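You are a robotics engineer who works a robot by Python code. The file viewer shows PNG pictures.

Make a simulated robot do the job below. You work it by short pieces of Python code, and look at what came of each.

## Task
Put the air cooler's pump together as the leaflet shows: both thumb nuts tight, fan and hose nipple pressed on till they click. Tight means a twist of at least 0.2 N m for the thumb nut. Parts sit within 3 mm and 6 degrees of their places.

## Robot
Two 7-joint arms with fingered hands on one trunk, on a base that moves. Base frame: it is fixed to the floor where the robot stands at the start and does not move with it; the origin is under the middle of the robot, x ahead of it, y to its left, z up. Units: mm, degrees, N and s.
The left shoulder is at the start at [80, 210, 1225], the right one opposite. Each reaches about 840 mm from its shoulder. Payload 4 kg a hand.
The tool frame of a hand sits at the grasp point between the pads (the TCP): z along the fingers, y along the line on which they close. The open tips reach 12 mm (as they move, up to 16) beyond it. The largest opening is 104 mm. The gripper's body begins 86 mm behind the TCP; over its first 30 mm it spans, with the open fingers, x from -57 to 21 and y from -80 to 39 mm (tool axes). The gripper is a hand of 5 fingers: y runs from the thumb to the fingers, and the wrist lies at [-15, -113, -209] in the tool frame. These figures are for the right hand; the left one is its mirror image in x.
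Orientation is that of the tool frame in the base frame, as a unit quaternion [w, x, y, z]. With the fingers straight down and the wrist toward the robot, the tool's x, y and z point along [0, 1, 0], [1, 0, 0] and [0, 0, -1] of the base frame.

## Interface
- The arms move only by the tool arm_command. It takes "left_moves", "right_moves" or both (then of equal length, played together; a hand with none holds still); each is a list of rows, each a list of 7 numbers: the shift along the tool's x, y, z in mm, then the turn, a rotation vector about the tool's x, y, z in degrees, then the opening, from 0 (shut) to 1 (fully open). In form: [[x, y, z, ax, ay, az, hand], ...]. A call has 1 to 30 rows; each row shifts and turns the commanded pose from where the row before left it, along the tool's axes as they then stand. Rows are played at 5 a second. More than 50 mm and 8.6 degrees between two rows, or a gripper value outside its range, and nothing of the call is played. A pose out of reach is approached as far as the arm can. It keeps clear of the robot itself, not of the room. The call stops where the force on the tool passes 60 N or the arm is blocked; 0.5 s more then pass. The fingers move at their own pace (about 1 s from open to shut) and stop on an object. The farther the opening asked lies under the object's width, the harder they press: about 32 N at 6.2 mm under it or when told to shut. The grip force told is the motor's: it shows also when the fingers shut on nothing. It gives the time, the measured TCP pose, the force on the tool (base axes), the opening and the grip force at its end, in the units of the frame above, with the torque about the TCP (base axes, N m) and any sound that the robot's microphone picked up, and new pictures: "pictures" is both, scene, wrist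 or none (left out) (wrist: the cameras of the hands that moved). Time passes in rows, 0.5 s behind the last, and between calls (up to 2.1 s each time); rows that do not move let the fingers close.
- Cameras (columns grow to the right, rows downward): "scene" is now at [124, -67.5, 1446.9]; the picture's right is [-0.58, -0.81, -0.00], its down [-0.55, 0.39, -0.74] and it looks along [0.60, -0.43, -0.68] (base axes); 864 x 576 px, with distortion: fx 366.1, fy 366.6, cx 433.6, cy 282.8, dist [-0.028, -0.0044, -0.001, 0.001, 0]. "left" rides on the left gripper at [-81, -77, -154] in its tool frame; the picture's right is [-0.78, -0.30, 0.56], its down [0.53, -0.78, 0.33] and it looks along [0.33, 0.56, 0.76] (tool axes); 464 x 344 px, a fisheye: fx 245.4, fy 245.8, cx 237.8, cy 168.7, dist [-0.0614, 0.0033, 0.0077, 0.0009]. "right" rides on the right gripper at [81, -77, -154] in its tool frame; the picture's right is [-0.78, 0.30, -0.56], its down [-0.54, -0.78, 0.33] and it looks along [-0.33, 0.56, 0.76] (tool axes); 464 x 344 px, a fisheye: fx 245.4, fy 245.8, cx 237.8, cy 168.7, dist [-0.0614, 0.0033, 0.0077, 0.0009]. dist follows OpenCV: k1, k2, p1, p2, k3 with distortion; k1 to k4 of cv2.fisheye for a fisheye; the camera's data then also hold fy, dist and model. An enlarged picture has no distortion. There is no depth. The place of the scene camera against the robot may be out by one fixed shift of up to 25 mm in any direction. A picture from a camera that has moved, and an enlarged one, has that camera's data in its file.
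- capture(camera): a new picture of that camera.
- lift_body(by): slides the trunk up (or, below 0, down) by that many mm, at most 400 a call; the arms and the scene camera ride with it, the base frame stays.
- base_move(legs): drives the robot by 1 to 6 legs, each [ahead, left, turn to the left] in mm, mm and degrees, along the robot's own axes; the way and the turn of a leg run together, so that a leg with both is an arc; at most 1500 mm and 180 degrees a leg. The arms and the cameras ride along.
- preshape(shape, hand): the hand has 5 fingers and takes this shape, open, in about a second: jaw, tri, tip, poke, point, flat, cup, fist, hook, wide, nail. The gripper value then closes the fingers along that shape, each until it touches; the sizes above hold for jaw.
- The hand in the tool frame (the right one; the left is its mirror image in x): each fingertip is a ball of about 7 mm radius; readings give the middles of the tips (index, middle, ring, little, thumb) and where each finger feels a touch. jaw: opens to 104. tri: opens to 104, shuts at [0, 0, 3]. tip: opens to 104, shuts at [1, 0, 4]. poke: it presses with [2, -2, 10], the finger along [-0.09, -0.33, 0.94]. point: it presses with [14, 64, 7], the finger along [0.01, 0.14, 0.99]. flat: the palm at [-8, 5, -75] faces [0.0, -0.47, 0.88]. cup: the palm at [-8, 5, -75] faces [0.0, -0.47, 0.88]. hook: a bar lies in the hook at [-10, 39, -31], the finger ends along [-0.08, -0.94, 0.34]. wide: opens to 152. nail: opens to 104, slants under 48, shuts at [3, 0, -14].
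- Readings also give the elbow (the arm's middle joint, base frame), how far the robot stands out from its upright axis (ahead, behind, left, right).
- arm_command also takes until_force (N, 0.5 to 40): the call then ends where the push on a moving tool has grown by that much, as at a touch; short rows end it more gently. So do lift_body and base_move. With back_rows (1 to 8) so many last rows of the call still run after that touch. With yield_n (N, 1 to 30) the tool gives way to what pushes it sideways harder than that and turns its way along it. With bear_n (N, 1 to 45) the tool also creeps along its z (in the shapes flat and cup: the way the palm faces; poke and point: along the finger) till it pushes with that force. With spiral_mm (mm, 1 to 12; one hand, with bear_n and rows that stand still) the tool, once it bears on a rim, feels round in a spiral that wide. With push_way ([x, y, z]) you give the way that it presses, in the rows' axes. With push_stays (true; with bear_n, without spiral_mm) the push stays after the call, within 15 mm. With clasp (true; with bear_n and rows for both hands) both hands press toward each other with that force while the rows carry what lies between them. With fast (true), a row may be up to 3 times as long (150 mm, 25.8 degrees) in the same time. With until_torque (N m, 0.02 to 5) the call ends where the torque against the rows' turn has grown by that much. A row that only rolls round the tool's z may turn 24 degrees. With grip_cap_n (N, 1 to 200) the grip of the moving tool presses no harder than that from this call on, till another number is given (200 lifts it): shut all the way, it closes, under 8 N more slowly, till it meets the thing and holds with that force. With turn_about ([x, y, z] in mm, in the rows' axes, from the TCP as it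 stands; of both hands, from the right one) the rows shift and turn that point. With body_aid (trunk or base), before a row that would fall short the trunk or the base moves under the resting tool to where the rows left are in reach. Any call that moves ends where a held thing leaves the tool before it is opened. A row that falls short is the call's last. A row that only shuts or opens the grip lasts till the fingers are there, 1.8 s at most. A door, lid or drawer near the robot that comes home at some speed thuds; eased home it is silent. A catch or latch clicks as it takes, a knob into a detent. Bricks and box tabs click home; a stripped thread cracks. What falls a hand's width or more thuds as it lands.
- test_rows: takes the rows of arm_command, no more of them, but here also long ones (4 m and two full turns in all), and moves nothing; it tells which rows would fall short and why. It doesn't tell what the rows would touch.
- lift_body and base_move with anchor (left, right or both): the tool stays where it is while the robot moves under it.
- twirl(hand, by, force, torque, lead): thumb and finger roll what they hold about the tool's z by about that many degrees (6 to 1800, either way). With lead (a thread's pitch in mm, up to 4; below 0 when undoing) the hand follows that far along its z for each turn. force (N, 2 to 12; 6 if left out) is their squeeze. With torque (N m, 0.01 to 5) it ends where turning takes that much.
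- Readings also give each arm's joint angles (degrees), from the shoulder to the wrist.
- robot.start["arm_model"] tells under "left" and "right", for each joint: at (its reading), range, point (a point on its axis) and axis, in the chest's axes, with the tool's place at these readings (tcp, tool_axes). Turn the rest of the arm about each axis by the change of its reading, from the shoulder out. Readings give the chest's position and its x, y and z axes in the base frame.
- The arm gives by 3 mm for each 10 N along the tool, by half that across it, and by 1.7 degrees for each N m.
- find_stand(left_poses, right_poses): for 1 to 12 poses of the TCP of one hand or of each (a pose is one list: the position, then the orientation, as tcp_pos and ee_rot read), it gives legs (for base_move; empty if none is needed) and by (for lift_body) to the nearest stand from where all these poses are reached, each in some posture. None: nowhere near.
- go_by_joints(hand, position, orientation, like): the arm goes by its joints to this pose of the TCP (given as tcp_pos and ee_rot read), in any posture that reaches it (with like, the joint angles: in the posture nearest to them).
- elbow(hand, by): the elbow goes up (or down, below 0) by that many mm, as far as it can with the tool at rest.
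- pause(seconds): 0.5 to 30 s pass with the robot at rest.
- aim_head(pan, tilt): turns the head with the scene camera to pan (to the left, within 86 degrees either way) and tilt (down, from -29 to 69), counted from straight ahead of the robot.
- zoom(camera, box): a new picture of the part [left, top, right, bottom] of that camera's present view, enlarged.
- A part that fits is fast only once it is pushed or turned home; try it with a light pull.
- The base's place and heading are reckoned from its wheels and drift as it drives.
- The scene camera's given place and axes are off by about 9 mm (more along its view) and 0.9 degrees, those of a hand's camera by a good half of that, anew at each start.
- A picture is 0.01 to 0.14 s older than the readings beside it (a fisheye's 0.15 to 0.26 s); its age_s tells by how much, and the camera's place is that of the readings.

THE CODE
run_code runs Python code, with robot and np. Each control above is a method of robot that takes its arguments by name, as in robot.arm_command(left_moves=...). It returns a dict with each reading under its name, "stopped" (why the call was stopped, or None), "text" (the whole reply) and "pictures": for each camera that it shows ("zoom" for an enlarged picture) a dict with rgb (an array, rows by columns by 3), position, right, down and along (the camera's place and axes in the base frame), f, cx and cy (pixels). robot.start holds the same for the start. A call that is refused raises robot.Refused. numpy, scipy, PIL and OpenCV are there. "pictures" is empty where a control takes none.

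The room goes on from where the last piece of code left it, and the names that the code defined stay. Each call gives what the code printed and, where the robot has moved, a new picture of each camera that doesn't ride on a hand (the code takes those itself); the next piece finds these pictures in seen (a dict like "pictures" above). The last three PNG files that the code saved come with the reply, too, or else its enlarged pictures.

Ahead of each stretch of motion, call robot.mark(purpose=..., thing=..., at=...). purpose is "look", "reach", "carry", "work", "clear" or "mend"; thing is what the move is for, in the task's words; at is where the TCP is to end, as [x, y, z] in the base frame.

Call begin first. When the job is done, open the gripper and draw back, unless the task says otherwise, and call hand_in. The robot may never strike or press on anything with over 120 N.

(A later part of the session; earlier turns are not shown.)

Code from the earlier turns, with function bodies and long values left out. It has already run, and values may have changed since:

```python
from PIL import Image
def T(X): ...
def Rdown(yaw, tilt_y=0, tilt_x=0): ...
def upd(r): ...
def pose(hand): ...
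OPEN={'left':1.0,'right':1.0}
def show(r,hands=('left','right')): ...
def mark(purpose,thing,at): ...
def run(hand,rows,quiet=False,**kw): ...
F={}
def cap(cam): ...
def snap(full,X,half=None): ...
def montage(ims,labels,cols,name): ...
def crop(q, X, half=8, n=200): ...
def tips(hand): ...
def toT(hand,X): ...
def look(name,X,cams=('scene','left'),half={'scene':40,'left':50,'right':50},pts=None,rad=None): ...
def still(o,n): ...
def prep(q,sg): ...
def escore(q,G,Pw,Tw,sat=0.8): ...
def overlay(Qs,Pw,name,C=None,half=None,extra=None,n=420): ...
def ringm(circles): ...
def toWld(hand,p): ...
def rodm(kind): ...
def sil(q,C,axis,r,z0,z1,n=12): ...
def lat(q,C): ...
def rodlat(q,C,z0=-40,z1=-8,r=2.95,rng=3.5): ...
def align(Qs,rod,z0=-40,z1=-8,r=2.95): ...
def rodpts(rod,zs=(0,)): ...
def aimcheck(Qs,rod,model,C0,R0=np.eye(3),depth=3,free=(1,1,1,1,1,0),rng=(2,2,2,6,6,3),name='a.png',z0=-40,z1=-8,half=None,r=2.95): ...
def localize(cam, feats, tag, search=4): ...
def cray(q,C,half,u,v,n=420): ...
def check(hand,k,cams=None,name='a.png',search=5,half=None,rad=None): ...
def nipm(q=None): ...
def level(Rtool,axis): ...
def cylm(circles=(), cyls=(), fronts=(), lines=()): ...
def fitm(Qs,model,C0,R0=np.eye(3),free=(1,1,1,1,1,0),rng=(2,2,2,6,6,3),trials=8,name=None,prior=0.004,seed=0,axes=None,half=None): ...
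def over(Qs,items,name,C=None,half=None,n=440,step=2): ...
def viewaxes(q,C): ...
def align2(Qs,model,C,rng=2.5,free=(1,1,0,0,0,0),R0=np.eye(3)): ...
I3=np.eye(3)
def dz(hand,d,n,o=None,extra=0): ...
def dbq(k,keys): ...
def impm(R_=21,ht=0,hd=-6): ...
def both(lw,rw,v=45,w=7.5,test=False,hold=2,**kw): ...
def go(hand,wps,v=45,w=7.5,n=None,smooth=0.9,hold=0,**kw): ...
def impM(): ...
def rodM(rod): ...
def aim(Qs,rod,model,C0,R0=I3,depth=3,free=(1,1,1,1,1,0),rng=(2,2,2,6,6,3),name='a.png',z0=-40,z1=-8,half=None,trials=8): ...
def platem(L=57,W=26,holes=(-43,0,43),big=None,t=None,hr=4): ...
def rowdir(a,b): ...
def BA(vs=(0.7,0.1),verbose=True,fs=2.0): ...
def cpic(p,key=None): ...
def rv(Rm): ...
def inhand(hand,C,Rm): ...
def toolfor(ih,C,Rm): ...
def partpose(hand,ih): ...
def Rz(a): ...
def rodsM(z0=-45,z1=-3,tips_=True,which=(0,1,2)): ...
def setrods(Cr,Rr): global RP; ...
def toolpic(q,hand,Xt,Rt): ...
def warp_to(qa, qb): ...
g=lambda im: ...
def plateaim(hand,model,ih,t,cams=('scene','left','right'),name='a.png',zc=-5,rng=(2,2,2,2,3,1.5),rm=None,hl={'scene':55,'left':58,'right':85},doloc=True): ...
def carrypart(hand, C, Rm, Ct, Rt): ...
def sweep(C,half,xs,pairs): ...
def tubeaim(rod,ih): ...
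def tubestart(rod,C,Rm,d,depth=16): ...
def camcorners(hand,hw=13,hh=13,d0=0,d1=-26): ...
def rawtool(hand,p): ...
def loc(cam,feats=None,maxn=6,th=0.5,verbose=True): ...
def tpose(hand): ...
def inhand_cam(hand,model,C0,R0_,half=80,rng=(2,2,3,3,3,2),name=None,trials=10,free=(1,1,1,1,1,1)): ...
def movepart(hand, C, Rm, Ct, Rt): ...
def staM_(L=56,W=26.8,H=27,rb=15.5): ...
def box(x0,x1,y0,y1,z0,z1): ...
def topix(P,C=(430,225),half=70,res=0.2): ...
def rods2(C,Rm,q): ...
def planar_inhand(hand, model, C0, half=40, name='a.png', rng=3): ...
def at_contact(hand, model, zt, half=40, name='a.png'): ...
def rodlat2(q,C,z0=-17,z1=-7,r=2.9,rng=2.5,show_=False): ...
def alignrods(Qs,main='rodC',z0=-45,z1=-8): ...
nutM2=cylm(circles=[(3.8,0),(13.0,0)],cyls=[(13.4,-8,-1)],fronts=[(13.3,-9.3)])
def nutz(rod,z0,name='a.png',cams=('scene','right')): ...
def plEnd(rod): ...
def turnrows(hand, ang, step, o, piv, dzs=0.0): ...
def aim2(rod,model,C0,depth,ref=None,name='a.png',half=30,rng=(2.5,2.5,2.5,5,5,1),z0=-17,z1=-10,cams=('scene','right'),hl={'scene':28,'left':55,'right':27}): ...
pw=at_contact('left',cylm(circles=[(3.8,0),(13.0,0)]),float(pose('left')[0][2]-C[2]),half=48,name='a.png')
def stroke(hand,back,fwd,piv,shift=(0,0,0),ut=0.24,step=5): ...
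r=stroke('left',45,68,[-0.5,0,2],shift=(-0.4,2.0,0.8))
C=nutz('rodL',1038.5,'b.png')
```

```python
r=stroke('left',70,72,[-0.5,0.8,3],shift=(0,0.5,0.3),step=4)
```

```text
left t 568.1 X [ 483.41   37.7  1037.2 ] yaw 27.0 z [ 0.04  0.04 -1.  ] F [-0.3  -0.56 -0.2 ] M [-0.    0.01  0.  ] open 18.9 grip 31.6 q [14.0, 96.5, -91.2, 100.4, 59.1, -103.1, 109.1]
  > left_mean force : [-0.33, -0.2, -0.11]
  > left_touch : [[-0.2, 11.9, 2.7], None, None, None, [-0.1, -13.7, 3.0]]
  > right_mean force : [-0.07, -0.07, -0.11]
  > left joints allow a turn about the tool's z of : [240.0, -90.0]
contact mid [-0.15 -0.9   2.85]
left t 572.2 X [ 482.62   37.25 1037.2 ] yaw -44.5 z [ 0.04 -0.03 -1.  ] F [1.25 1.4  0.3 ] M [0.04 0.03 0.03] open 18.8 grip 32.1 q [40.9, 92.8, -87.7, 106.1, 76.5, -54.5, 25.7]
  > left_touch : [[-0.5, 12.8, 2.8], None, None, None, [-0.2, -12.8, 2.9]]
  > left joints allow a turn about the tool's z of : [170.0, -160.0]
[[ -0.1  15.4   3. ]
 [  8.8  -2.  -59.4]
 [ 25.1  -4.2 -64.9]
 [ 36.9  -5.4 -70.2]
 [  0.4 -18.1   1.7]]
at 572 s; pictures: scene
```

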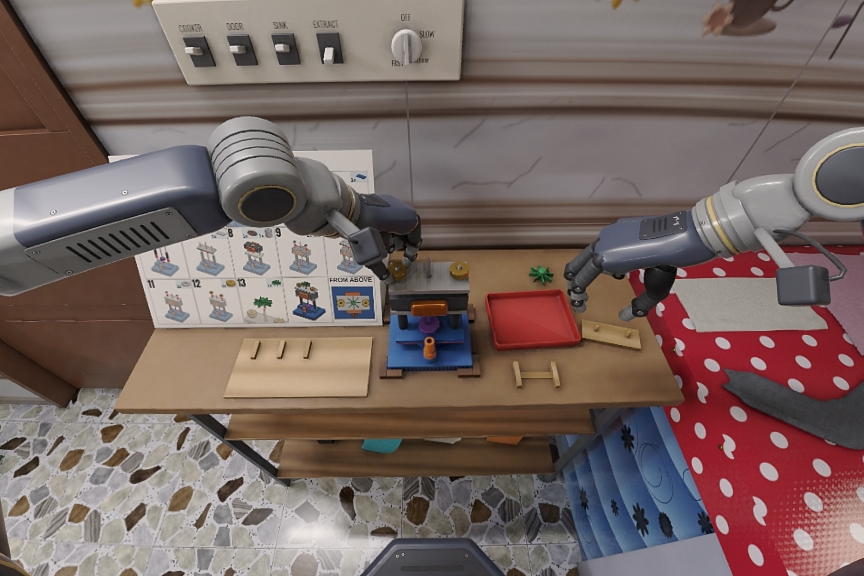

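```python
def bothnuts(name='a.png'):
    q=cpic(snap(cap('right'),np.r_[F['rodC'][:2],1036],48)); ims=[]
    for rod in('rodL','rodR'):
        q=cpic(snap(cap('right'),np.r_[F[rod][:2],1036],18))
        A=viewaxes(q,F[rod]); Ct,_,s0=fitm({'right':q},cylm(circles=[(1.9,0)],cyls=[(2.9,-4,-1.5)]),F[rod],I3,free=(1,1,0,0,0,0),rng=(2,2,1,1,1,1),trials=5,axes=A)
        Cn_,_,s1=fitm({'right':q},nutM2,Ct-[0,0,5],I3,free=(1,1,0,0,0,0),rng=(1,1.5,1,1,1,1),trials=5,axes=A)
        print(rod,'tip over nut',round(float(((Ct-Cn_)@A[:,1])/A[2,1]),2),s0,s1)
        over({'right':q},[(nutM2,Cn_,I3),(cylm(circles=[(1.9,0)]),Ct,I3)],'tmp.png',C=Ct-[0,0,8],half=20,n=520); ims.append(np.array(Image.open('tmp.png')))
    montage(ims,['L','R'],2,name)
bothnuts()
r=stroke('left',72,72,[-0.3,0,3],shift=(0,0,0.2),step=4)
bothnuts('b.png')
```

```text
rodL tip over nut 3.97 [0.56] [0.57]
rodR tip over nut 4.62 [0.69] [0.68]
left t 577.7 X [ 483.16   35.2  1037.7 ] yaw 27.1 z [ 0.05  0.04 -1.  ] F [ 1.17 -3.52 -0.7 ] M [ 0.    0.   -0.02] open 19.4 grip 32.4 q [13.3, 98.8, -93.1, 100.6, 60.8, -101.7, 111.2]
  > left_mean force : [-0.08, -0.97, 0.04]
  > left_touch : [[0.6, 15.4, 4.4], None, None, None, [-0.6, -12.7, 3.0]]
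  > right_mean force : [-0.08, -0.16, -0.03]
  > left joints allow a turn about the tool's z of : [250.0, -90.0]
contact mid [0.   1.35 3.7 ]
left t 581.7 X [ 481.04   37.13 1036.8 ] yaw -44.7 z [ 0.04 -0.04 -1.  ] F [-3.15 -2.31 -0.7 ] M [0.01 0.   0.05] open 19.2 grip 32.0 q [41.7, 93.6, -89.5, 106.4, 77.3, -51.8, 25.5]
  > left_touch : [[-0.2, 14.1, 4.2], None, None, None, [-1.1, -11.8, 1.5]]
  > left joints allow a turn about the tool's z of : [180.0, -160.0]
[[ -1.5  17.3   5. ]
 [  8.3  -2.  -59.2]
 [ 25.3  -4.6 -64.9]
 [ 37.3  -4.3 -69.2]
 [ -2.  -15.6   2.7]]
rodL tip over nut 4.1 [0.52] [0.51]
rodR tip over nut 4.67 [0.71] [0.7]
at 582 s; pictures: scene, a.png, tmp.png, b.png
```

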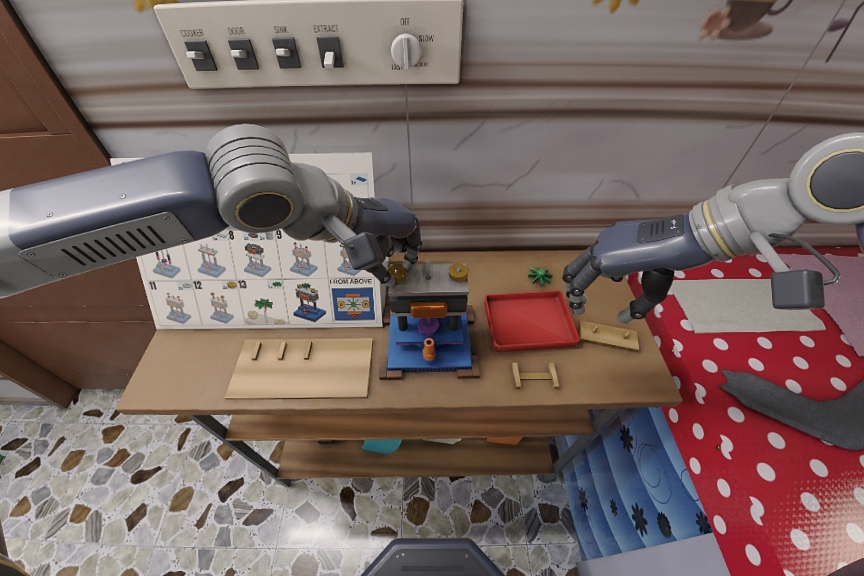

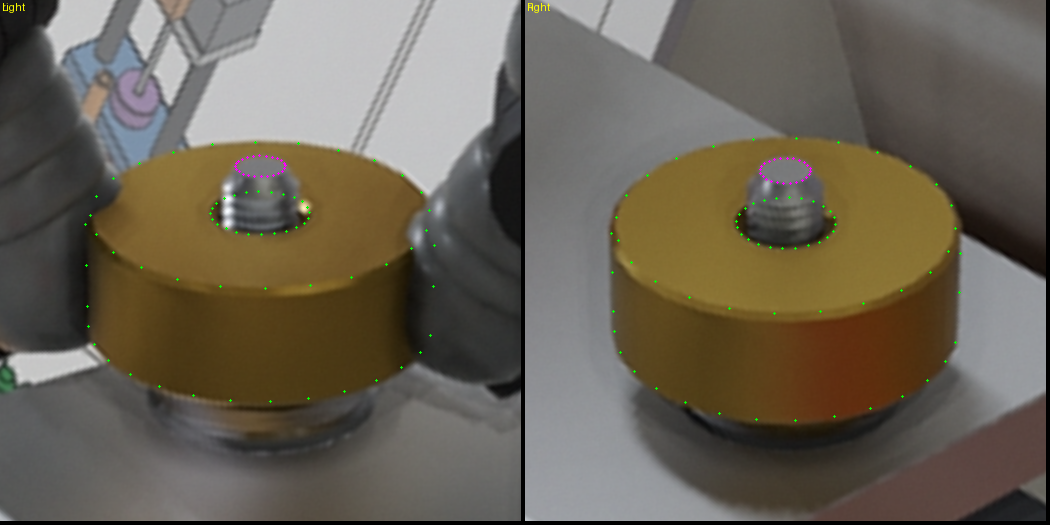

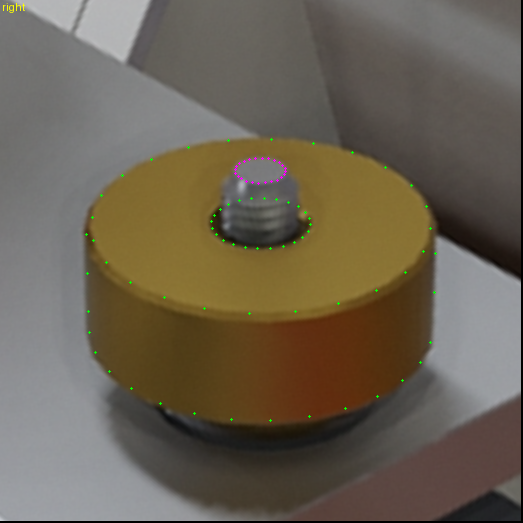

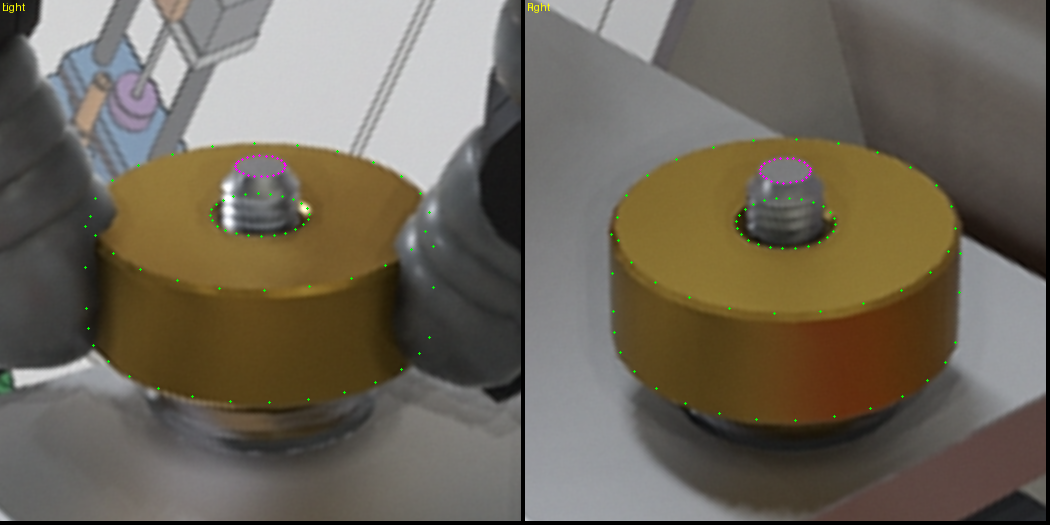

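```python
r=upd(robot.twirl(hand='left',by=140,force=7,torque=0.25,lead=1.5)); OPEN['left']=r['left_opening']/104; show(r,['left']); print(tips('left'))
bothnuts('b.png')
pw=at_contact('left',cylm(circles=[(3.8,0),(13.0,0)]),float(pose('left')[0][2]-1038.6),half=48,name=None); print(pw)
```

```text
left t 637.8 X [ 487.06   41.64 1039.1 ] yaw -24.0 z [ 0.05 -0.04 -1.  ] F [-1.04  0.65  0.2 ] M [-0.01 -0.01  0.02] open 41.1 grip 0.1 q [37.7, 93.6, -88.7, 110.3, 61.3, -63.8, 56.4]
STOPPED: it turns too hard, or the strokes slip, at about 0.17 N m
  > fingers rolled : 135.0
  > strokes : 6
[[  0.1  27.    4.5]
 [  8.9  -4.3 -46.4]
 [ 24.5  -7.5 -55.6]
 [ 35.9  -8.  -62.6]
 [  0.5 -28.5   3.2]]
rodL tip over nut 4.48 [0.53] [0.64]
rodR tip over nut 4.6 [0.69] [0.68]
(array([-5.83, -0.83,  0.56]), [0.65])
at 638 s; pictures: scene, tmp.png, b.png
```

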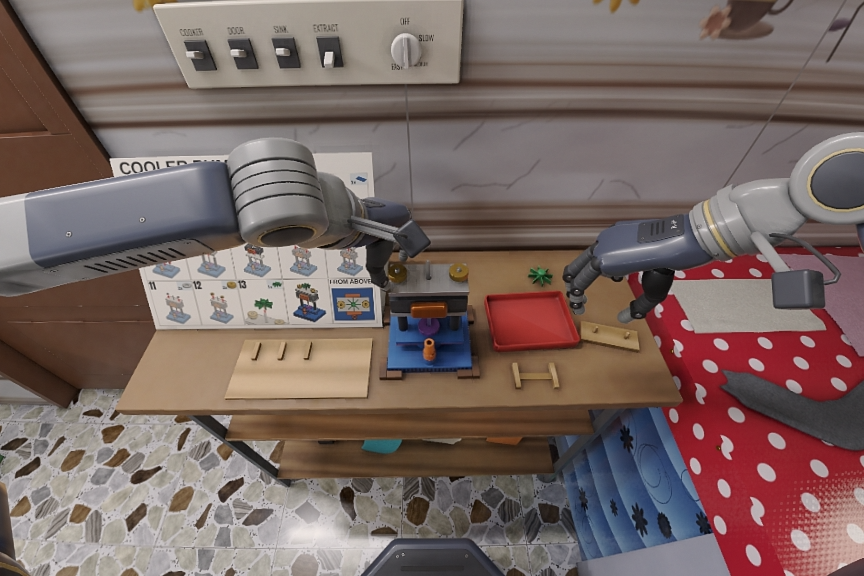

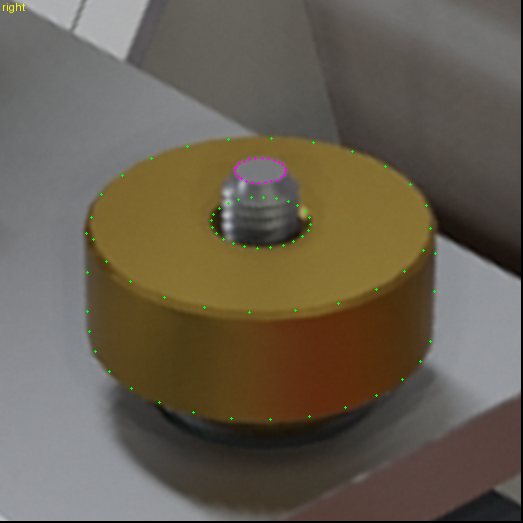

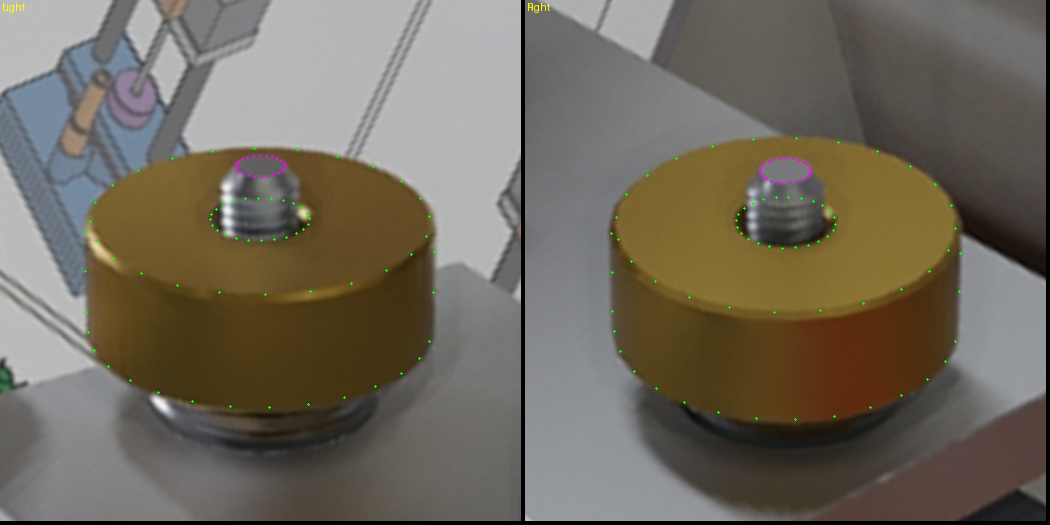

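```python
X,R_=pose('left'); Pn=X+R_@np.array([-5.8,-0.8,0.5]); Rn=Rdown(25,0,-1.0); Xn=Pn-Rn@np.array([-0.4,0,-1.0]); print(Pn,Xn)
mark('work','thumb nut',Xn)
go('left',[(Xn,Rn,0.39)],w=7.8,hold=1,grip_cap_n=200)
pw=at_contact('left',cylm(circles=[(3.8,0),(13.0,0)]),-1.0,half=48,name='a.png'); print(pw)
```

```text
[ 483.99   36.65 1038.62] [ 483.84   37.02 1037.62]
left t 640.0 X [ 483.05   37.   1037.8 ] yaw 24.9 z [ 0.01  0.01 -1.  ] F [-0.07 -0.35  0.2 ] M [-0.02  0.   -0.02] open 41.1 grip 0.0 q [15.7, 95.3, -90.3, 100.9, 59.0, -100.9, 106.7]
  > left joints allow a turn about the tool's z of : [240.0, -100.0]
(array([-0.08, -0.85, -1.  ]), [0.61])
at 640 s; pictures: scene, a.png
```

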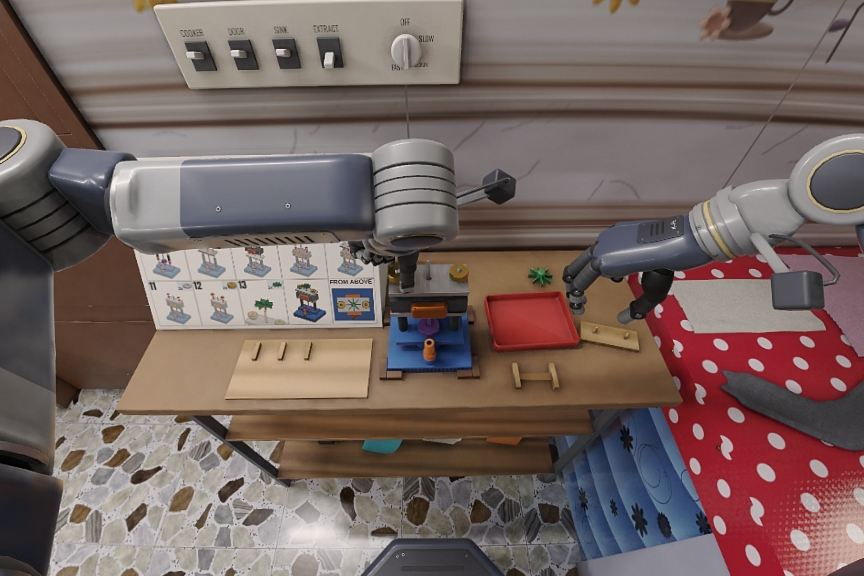

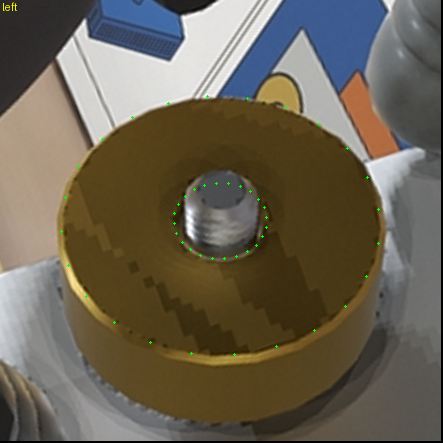

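```python
r=run('left',still(0,2)); print(tips('left'))
t=r.get('left_touch'); c=(np.array(t[0])+np.array(t[4]))/2; print('contact mid',c)
r=run('left',turnrows('left',-36,3,0,[-0.2,-0.5,3.3],0),until_torque=0.26); print(tips('left'))
```

```text
left t 641.7 X [ 483.85   36.14 1037.  ] yaw 24.6 z [ 0.02  0.   -1.  ] F [ 1.35 -3.44  0.9 ] M [-0.02 -0.04 -0.03] open 19.5 grip 32.0 q [15.7, 95.3, -90.3, 100.9, 59.0, -100.7, 106.7]
  > left_mean force : [-0.11, -0.94, 0.09]
  > left_touch : [[-0.5, 12.9, 2.7], None, None, None, [1.1, -13.0, 3.2]]
  > right_mean force : [-0.08, 0.1, -0.21]
  > left joints allow a turn about the tool's z of : [240.0, -100.0]
[[ -0.8  17.2   2.8]
 [  9.   -3.1 -54. ]
 [ 25.2  -7.1 -61.5]
 [ 36.3  -7.6 -67.7]
 [  0.4 -16.8   3. ]]
contact mid [ 0.3  -0.05  2.95]
left t 645.5 X [ 482.73   34.69 1037.1 ] yaw -11.0 z [ 0.01 -0.01 -1.  ] F [-2.21 -3.76 -0.6 ] M [-0.03  0.01  0.24] open 19.7 grip 32.2 q [30.5, 93.9, -88.8, 109.0, 58.3, -75.9, 72.0]
  > left_touch : [[0.2, 13.3, 2.6], None, None, None, [-0.1, -13.7, 3.1]]
  > left joints allow a turn about the tool's z of : [200.0, -130.0]
[[ -0.3  17.    2.8]
 [  8.2  -2.3 -59.4]
 [ 25.   -3.4 -64.8]
 [ 37.3  -5.  -71.7]
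 [ -1.9 -17.4   2. ]]
at 645 s; pictures: scene
```

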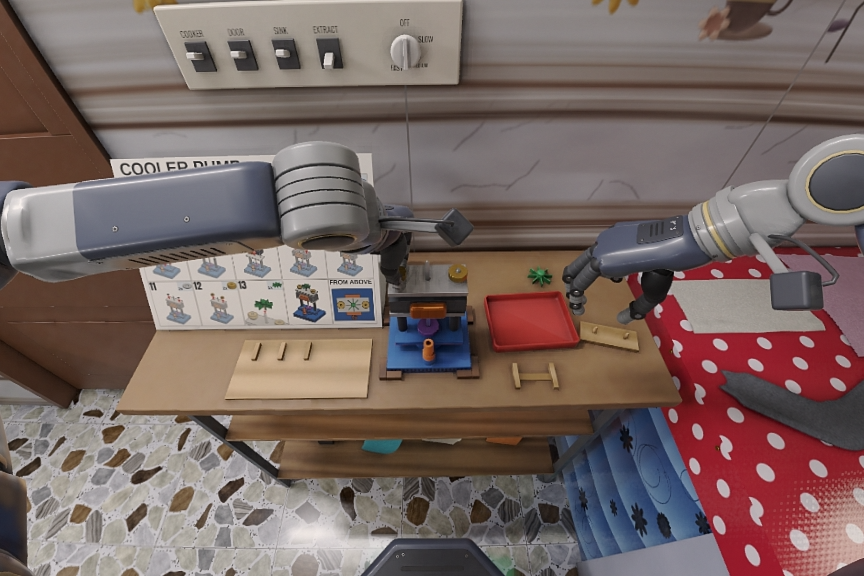

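```python
rows=turnrows('left',-18,3,0,[0,0,3.0],0)
dv=pose('left')[1].T@np.array([-0.4,-0.6,0])
for rw in rows[:2]: rw[0]+=float(dv[0])/2; rw[1]+=float(dv[1])/2
r=run('left',rows,until_torque=0.07); print(tips('left'))
r=upd(robot.pause(seconds=0.5)); show(r,['left'])
bothnuts('b.png')
```

```text
left t 647.0 X [ 481.29   35.27 1037.6 ] yaw -28.9 z [ 0.01 -0.01 -1.  ] F [-4.86 -3.91  0.1 ] M [0.01 0.   0.32] open 19.2 grip 32.1 q [36.5, 92.4, -87.5, 108.0, 65.7, -64.2, 48.7]
  > left_touch : [[-0.5, 12.9, 3.2], None, None, None, [1.7, -12.5, 1.9]]
  > left joints allow a turn about the tool's z of : [190.0, -150.0]
[[ -0.3  17.    2.8]
 [  8.2  -2.3 -59.4]
 [ 25.   -3.4 -64.8]
 [ 37.3  -5.  -71.7]
 [ -0.4 -17.1   1.5]]
left t 647.5 X [ 481.33   35.18 1037.6 ] yaw -28.9 z [ 0.01 -0.01 -1.  ] F [-3.95 -3.74  0.  ] M [-0.04 -0.02  0.3 ] open 19.2 grip 32.5 q [36.5, 92.4, -87.5, 108.0, 65.7, -64.2, 48.7]
  > left_mean force : [-5.37, -1.86, 0.08]
  > left_touch : [[0.0, 13.1, 3.5], None, None, None, [0.9, -13.2, 1.7]]
  > right_mean force : [0.24, 0.04, -0.23]
rodL tip over nut 4.64 [0.49] [0.49]
rodR tip over nut 4.77 [0.66] [0.67]
at 648 s; pictures: scene, tmp.png, b.png
```

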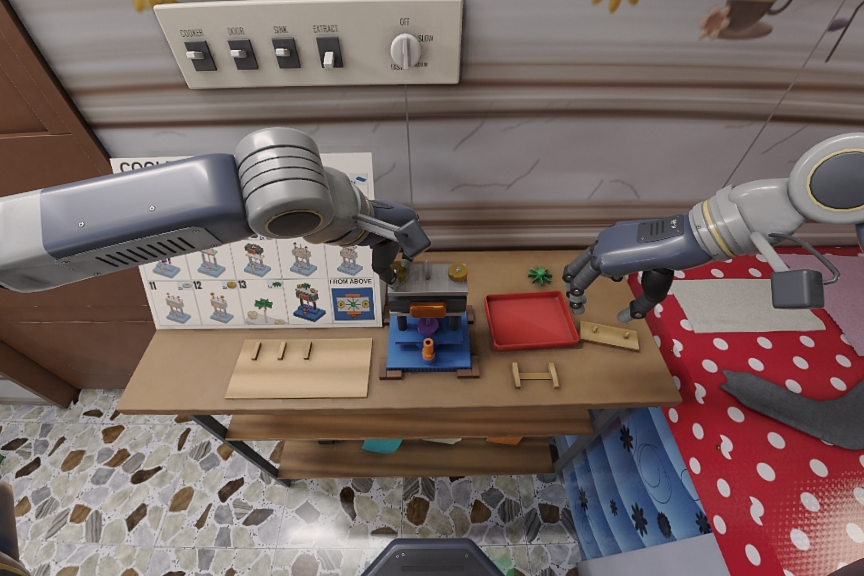

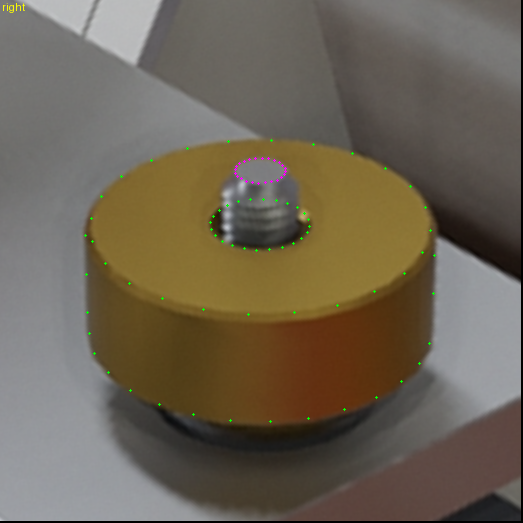

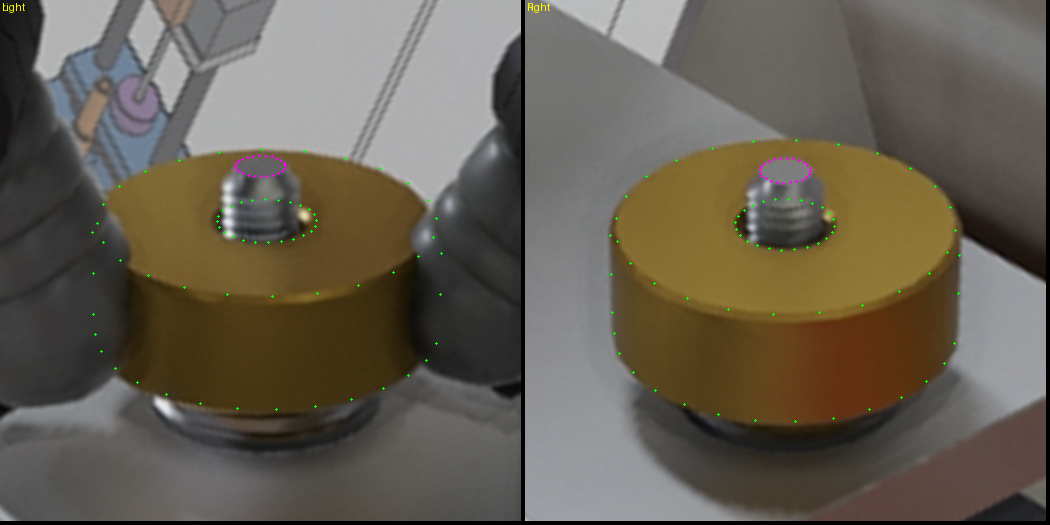

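```python
X,R_=pose('left'); XLP=np.array([405,214,1055.]); mark('clear','thumb nut',XLP)
r=run('left',[[0,0,0,0,0,0,0.42]])
Q=look(None,[632,-232,862],cams=('scene','right'),half={'scene':20,'right':28})
ims=[]
for c,q in Q.items():
    im,ex,ey=crop(q,[632,-232,862],36,800); ims.append(im); print(c,q['position'])
montage(ims,list(Q),2,'a.png'); Qfan=Q
```

```text
left t 649.6 X [ 481.22   35.68 1037.3 ] yaw -28.9 z [ 0.01 -0.01 -1.  ] F [-0.17  0.15 -1.1 ] M [-0.02 -0.01  0.04] open 43.6 grip 0.2 q [36.5, 92.3, -87.5, 108.1, 65.6, -64.4, 48.8]
  > left_mean force : [-2.85, 0.05, 0.38]
  > right_mean force : [-0.11, -0.02, -0.11]
  > left joints allow a turn about the tool's z of : [190.0, -150.0]
scene [ 137.47   -9.73 1416.01]
right [ 299.87 -257.74 1205.89]
at 650 s; pictures: scene, a.png
```

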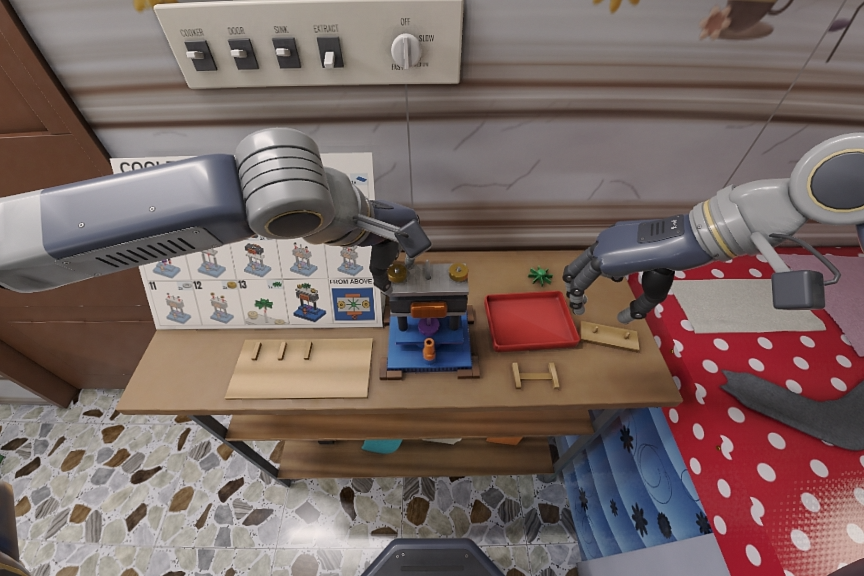

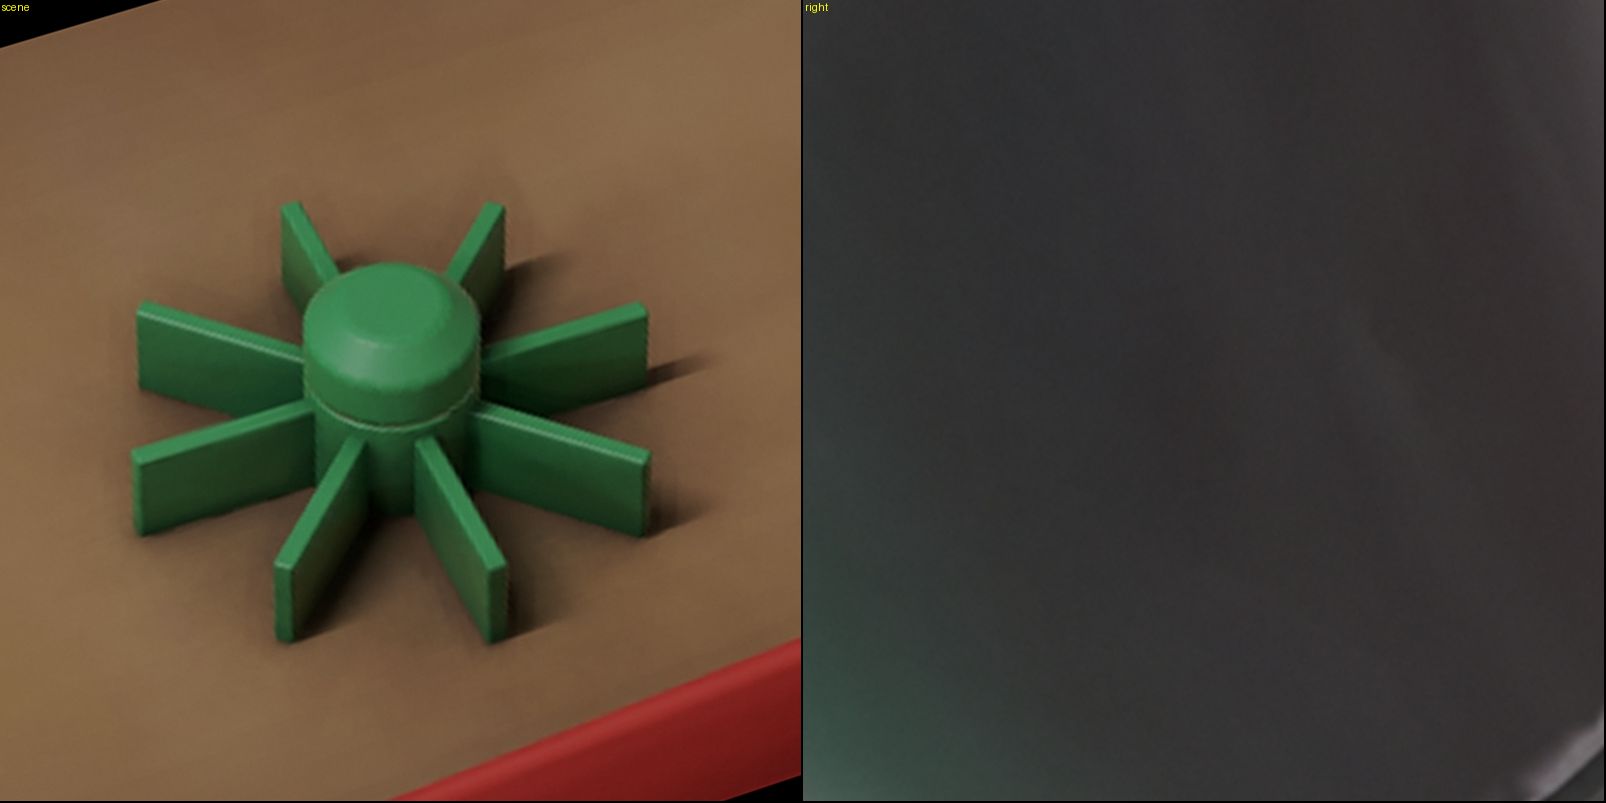

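```python
def fanM_(R_=25,H=10,t=0.8,rc=7.9,zc=(12,16.5),zt=19.8,rt=4.3):
    # origin: middle of the fan's underside
    ls=[]
    for k in range(8):
        c,s=np.cos(k*np.pi/4),np.sin(k*np.pi/4)
        for sg in(-1,1):
            ls.append(((10*c-sg*t*s,10*s+sg*t*c,H),(R_*c-sg*t*s,R_*s+sg*t*c,H)))
        ls.append(((R_*c-t*s,R_*s+t*c,H),(R_*c+t*s,R_*s-t*c,H)))
    base=cylm(circles=[(rt,zt)],cyls=[(rc,zc[0],zc[1])],fronts=[(rc,zc[0])],lines=ls)
    def m(C,Rm,q):
        P,T=base(C,Rm,q); Ps=[P];Ts=[T]; d=q['position']-C; d=Rm.T@d; d[2]=0; d/=np.linalg.norm(d)
        for k in range(8):
            u=np.array([np.cos(k*np.pi/4),np.sin(k*np.pi/4),0]); n=np.array([-u[1],u[0],0]); n=n*np.sign(n@d)
            if u@d>-0.5:
                Ps.append(C+np.linspace(u*19+n*t,u*R_+n*t,6)@Rm.T); Ts.append(np.tile(Rm@u,(6,1)))
                e=-n*t if u@d>0 else n*t
                Ps.append(C+np.linspace(u*R_+e+[0,0,1],u*R_+e+[0,0,H-1],7)@Rm.T); Ts.append(np.tile(Rm[:,2],(7,1)))
        return np.vstack(Ps),np.vstack(Ts)
    return m
Qs={'scene':Qfan['scene']}
for R_,H in((24.5,10),(25,10),(25,9.5),(25,10.5)):
    Cf,Rf,sc=fitm(Qs,fanM_(R_,H),np.array([635,-233,850.6]),I3,free=(1,1,0,0,0,1),rng=(5,4,1,1,1,4),trials=10); print(R_,H,Cf,rv(Rf),sc)
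fanM=fanM_(); Cf,Rf,sc=fitm(Qs,fanM,Cf,Rf,free=(1,1,0,0,0,1),rng=(2,2,1,1,1,2),trials=6)
over(Qs,[(fanM,Cf,Rf)],'a.png',half=32,n=900,step=1)
```

```text
24.5 10 [ 635.76 -232.84  850.6 ] [ 0.    0.   -1.75] [0.57]
25 10 [ 635.77 -232.84  850.6 ] [ 0.    0.   -1.86] [0.58]
25 9.5 [ 636.17 -232.99  850.6 ] [ 0.    0.   -1.88] [0.6]
25 10.5 [ 635.35 -232.58  850.6 ] [ 0.    0.   -1.86] [0.56]
at 650 s; pictures: a.png
```

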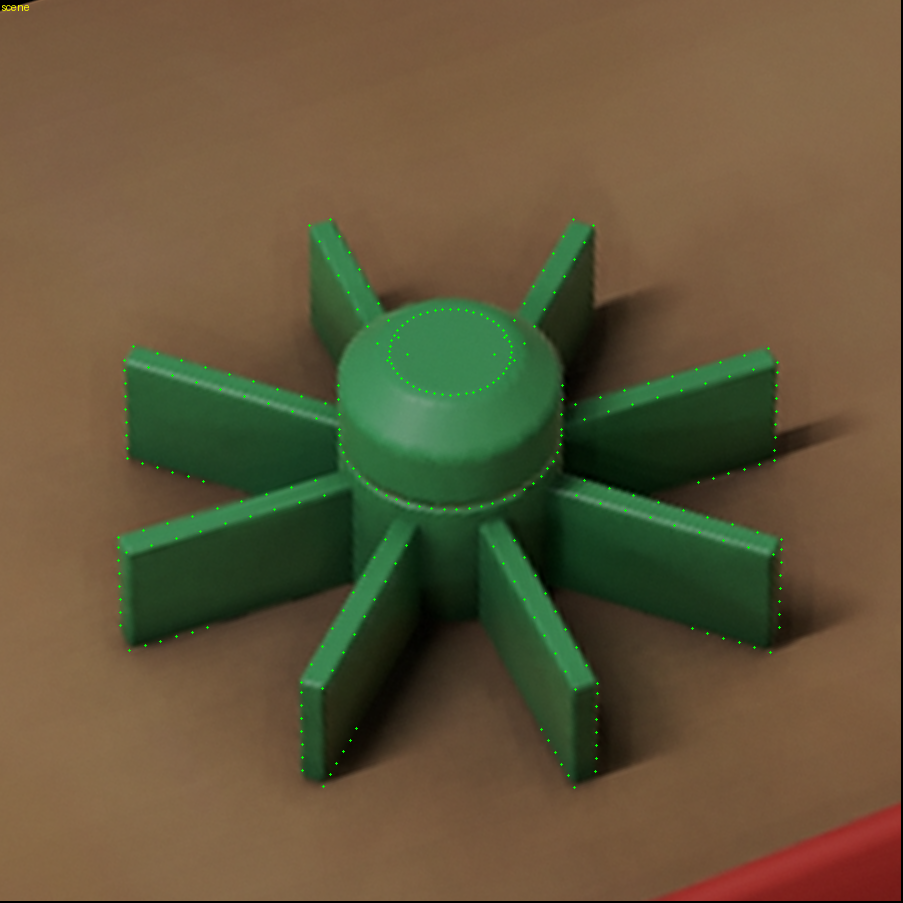

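```python
fanM=fanM_(24.8,9.7); Cf=np.array([636.0,-232.9,850.6]); yawF=rv(Rf)[2]+67.5
RF=Rdown(yawF); XF=Cf-RF@[2.0,0.3,-7.0]; print(XF,yawF)
X,R_=pose('left')
lw=[(X+[0,0,30],R_,0.42),(X+[-22,70,38],Rdown(-42),0.42),(XLP,Rdown(-66),0.42)]
rw=[(XF+[-40,2,120],RF,0.7),(XF+[0,0,75],RF,0.9),(XF+[0,0,40],RF,1.0)]
both(lw,rw,test=True)
mark('reach','fan',XF)
both(lw,rw,hold=1,grip_cap_n=200)
r=upd(robot.preshape(shape='nail',hand='right')); OPEN['right']=1.0; show(r,['right']); print(tips('right'))
ih,sc,q2=inhand_cam('right',fanM,Cf,Rf,half=55,rng=(3,3,2,1,1,2),free=(1,1,1,0,0,1),name='a.png'); print(ih[0],rv(pose('right')[1]@ih[1]),sc,toT('right',Cf))
```

```text
[ 637.7 -234.   843.6] 65.65
9 every row is in reach
left fingertips at the last pose, as now bent (base frame): [[652.0, -218.0, 1052.0], [660.0, -187.0, 1103.0], [676.0, -182.0, 1111.0], [688.0, -180.0, 1118.0], [651.0, -159.0, 1053.0]]
right fingertips at the last pose, as now bent (base frame): [[700.0, -669.0, 880.0], [712.0, -681.0, 880.0], [700.0, -716.0, 939.0], [707.0, -724.0, 946.0], [668.0, -711.0, 881.0]]
left t 652.4 X [ 409.46  217.28 1056.5 ] yaw -66.3 z [-0. -0. -1.] F [-0.   -0.76 -0.5 ] M [-0.02 -0.03 -0.02] open 43.6 grip 0.0 q [74.4, 81.1, -74.1, 107.8, 106.8, -76.9, -34.1]
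right t 652.4 X [ 637.8  -233.65  883.4 ] yaw 65.6 z [-0. -0. -1.] F [0.73 0.85 0.3 ] M [0.01 0.03 0.01] open 98.6 grip 0.1 q [33.6, 71.3, -78.6, 39.6, 104.0, -66.3, -69.7]
  > left joints allow a turn about the tool's z of : [120.0, -90.0]
  > right joints allow a turn about the tool's z of : [170.0, -20.0]
right t 653.3 X [ 637.9  -233.61  883.5 ] yaw 65.6 z [ 0. -0. -1.] F [ 0.54 -0.75 -0.5 ] M [ 0.01  0.   -0.01] open 91.1 grip 0.2 q [33.6, 71.3, -78.6, 39.7, 104.0, -66.3, -69.7]
[[  0.9  58.1   1.7]
 [ -9.6  -2.6 -42.3]
 [-25.   -7.5 -55.1]
 [-36.2  -8.8 -62.3]
 [ -0.4 -61.   -0.2]]
[ 0.82 -1.3  32.61] [ 0.05 -0.08 -2.14] [0.6] [ 2.11 -0.1  32.89]
at 655 s; pictures: scene, a.png
```

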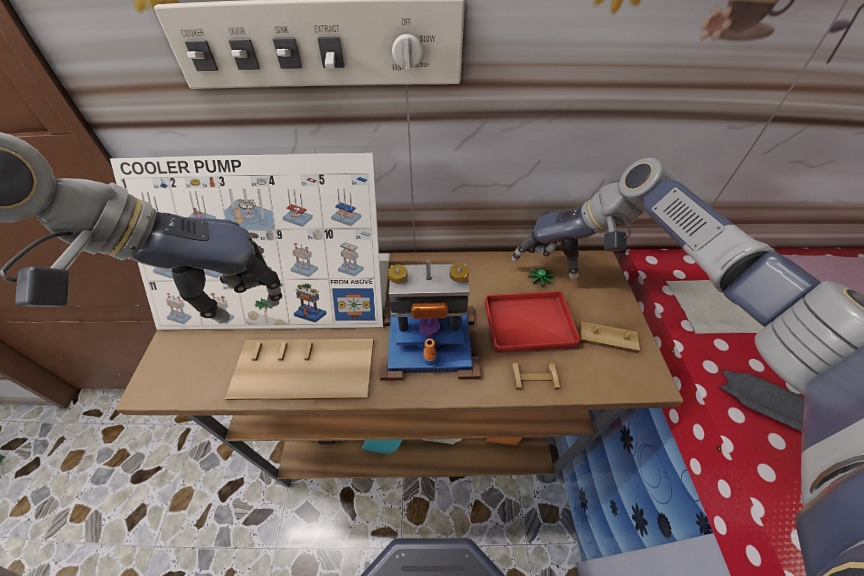

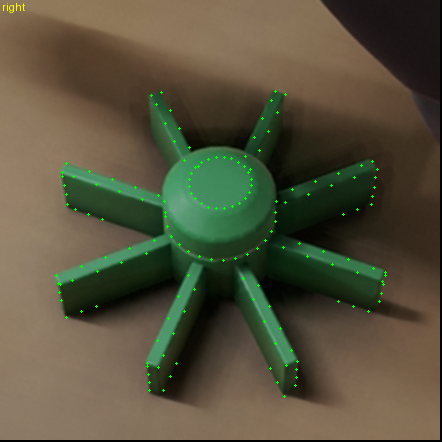

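```python
o=0.46
r=run('right',[[-0.3,-0.4,5,0,0,0,0.72],[-0.3,-0.5,8,0,0,0,o],[-0.3,-0.4,8,0,0,0,o],[0,0,6,0,0,0,o],[0,0,3.5,0,0,0,o]]); print(tips('right'))
ih,sc,q2=inhand_cam('right',fanM,Cf,Rf,half=60,rng=(3,3,2,1,1,2),free=(1,1,1,0,0,1),name='a.png'); print(ih[0],rv(pose('right')[1]@ih[1]),sc,toT('right',Cf))
Q=look('b.png',Cf+[0,0,15],cams=('scene','right','left'),half={'scene':30,'right':65,'left':24})
```

```text
right t 658.2 X [ 636.84 -234.71  854.  ] yaw 65.6 z [-0. -0. -1.] F [ 0.03 -0.32 -0.8 ] M [-0.01 -0.02 -0.05] open 47.4 grip 0.0 q [31.7, 68.5, -77.6, 35.2, 103.5, -64.9, -73.7]
  > right joints allow a turn about the tool's z of : [170.0, -20.0]
[[  1.1  30.5 -13.8]
 [ -8.9  -4.6 -48.3]
 [-24.9  -6.8 -55.7]
 [-36.2  -8.8 -62.3]
 [ -0.5 -31.  -13.6]]
[ 2.37 -0.9   1.41] [ 0.07 -0.01 -1.91] [0.55] [1.52 1.3  3.4 ]
at 658 s; pictures: scene, a.png, b.png
```

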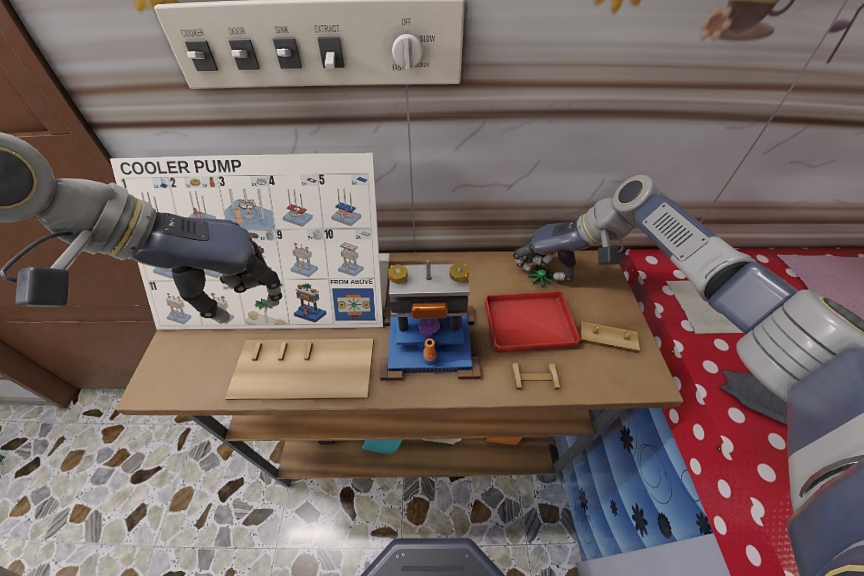

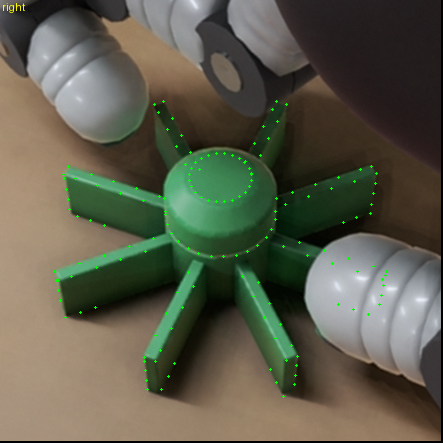

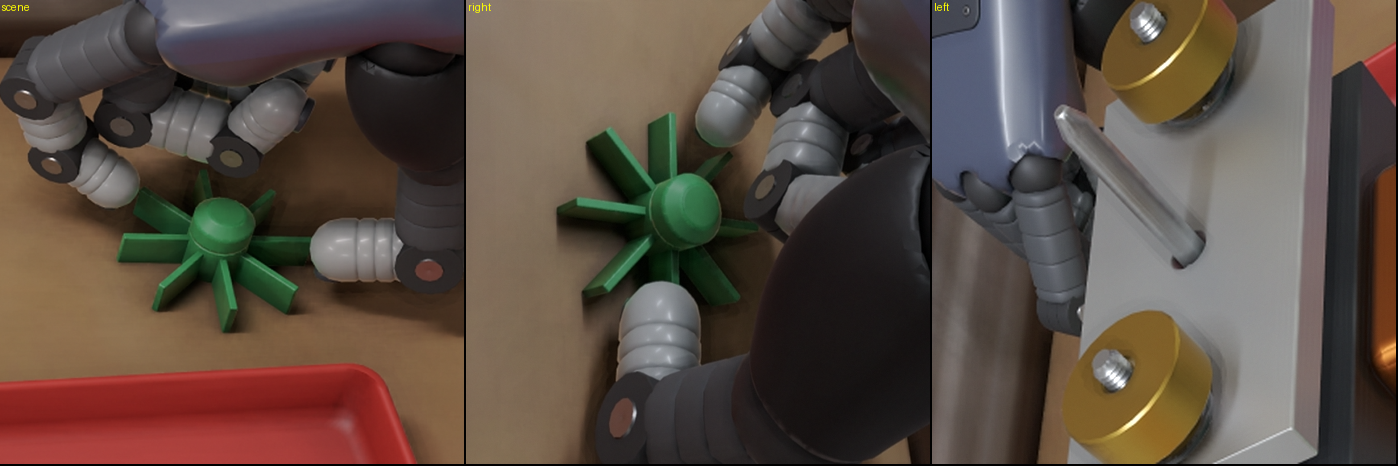

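```python
r=run('right',[[0.2,-0.3,3.2,0,0,0,o],[0.1,0,2.5,0,0,0,o],[0,0,1.2,0,0,0,o]]+still(o,1),bear_n=2.5); print(tips('right'))
t_=r.get('right_touch'); assert t_ and not t_[1] and all((p is None) or p[2]>-9 for p in t_),'check'
r=run('right',still(0,4),bear_n=2,grip_cap_n=14); print(tips('right'))
ih,sc,q2=inhand_cam('right',fanM,Cf,Rf,half=60,rng=(3,3,2,3,3,4),free=(1,1,1,1,1,1),name='a.png'); print(ih[0],rv(pose('right')[1]@ih[1]),sc,toT('right',Cf))
Q=look('b.png',Cf+[0,0,15],cams=('scene','right'),half={'scene':30,'right':65})
```

```text
right t 659.3 X [ 636.04 -234.61  844.3 ] yaw 65.5 z [ 0. -0. -1.] F [-0.12  0.28  3.8 ] M [-0.02  0.    0.  ] open 47.5 grip 0.0 q [31.0, 67.6, -77.2, 33.6, 103.4, -64.4, -75.1]
  > right_touch : [[4.1, 27.3, -5.7], None, None, None, [-1.3, -26.6, -5.8]]
  > right joints allow a turn about the tool's z of : [160.0, -10.0]
[[  1.4  29.9 -13.3]
 [ -8.9  -4.6 -48.3]
 [-24.3  -7.  -54.5]
 [-36.2  -8.8 -62.3]
 [  1.7 -32.3 -14.3]]
right t 660.6 X [ 635.7  -233.56  843.9 ] yaw 65.6 z [-0. -0. -1.] F [-0.09 -0.04  0.7 ] M [ 0.01 -0.02  0.01] open 21.8 grip 0.1 q [31.2, 67.5, -77.2, 34.1, 103.2, -64.3, -74.9]
  > left_mean force : [-0.16, -0.07, 0.03]
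  > right_mean force : [0.11, -0.01, 1.02]
  > right_touch : [[4.4, 12.0, -10.1], None, None, None, [2.1, -17.5, -11.6]]
  > right joints allow a turn about the tool's z of : [160.0, -10.0]
[[  3.1  16.1 -12.9]
 [ -8.9  -4.6 -48.3]
 [-24.3  -7.  -54.5]
 [-36.2  -8.8 -62.3]
 [  1.9 -20.9 -14.2]]
[ 2.22 -0.75 -7.91] [ 1.17 -0.02 -0.24] [0.5] [-0.    0.71 -6.7 ]
at 661 s; pictures: scene, a.png, b.png
```

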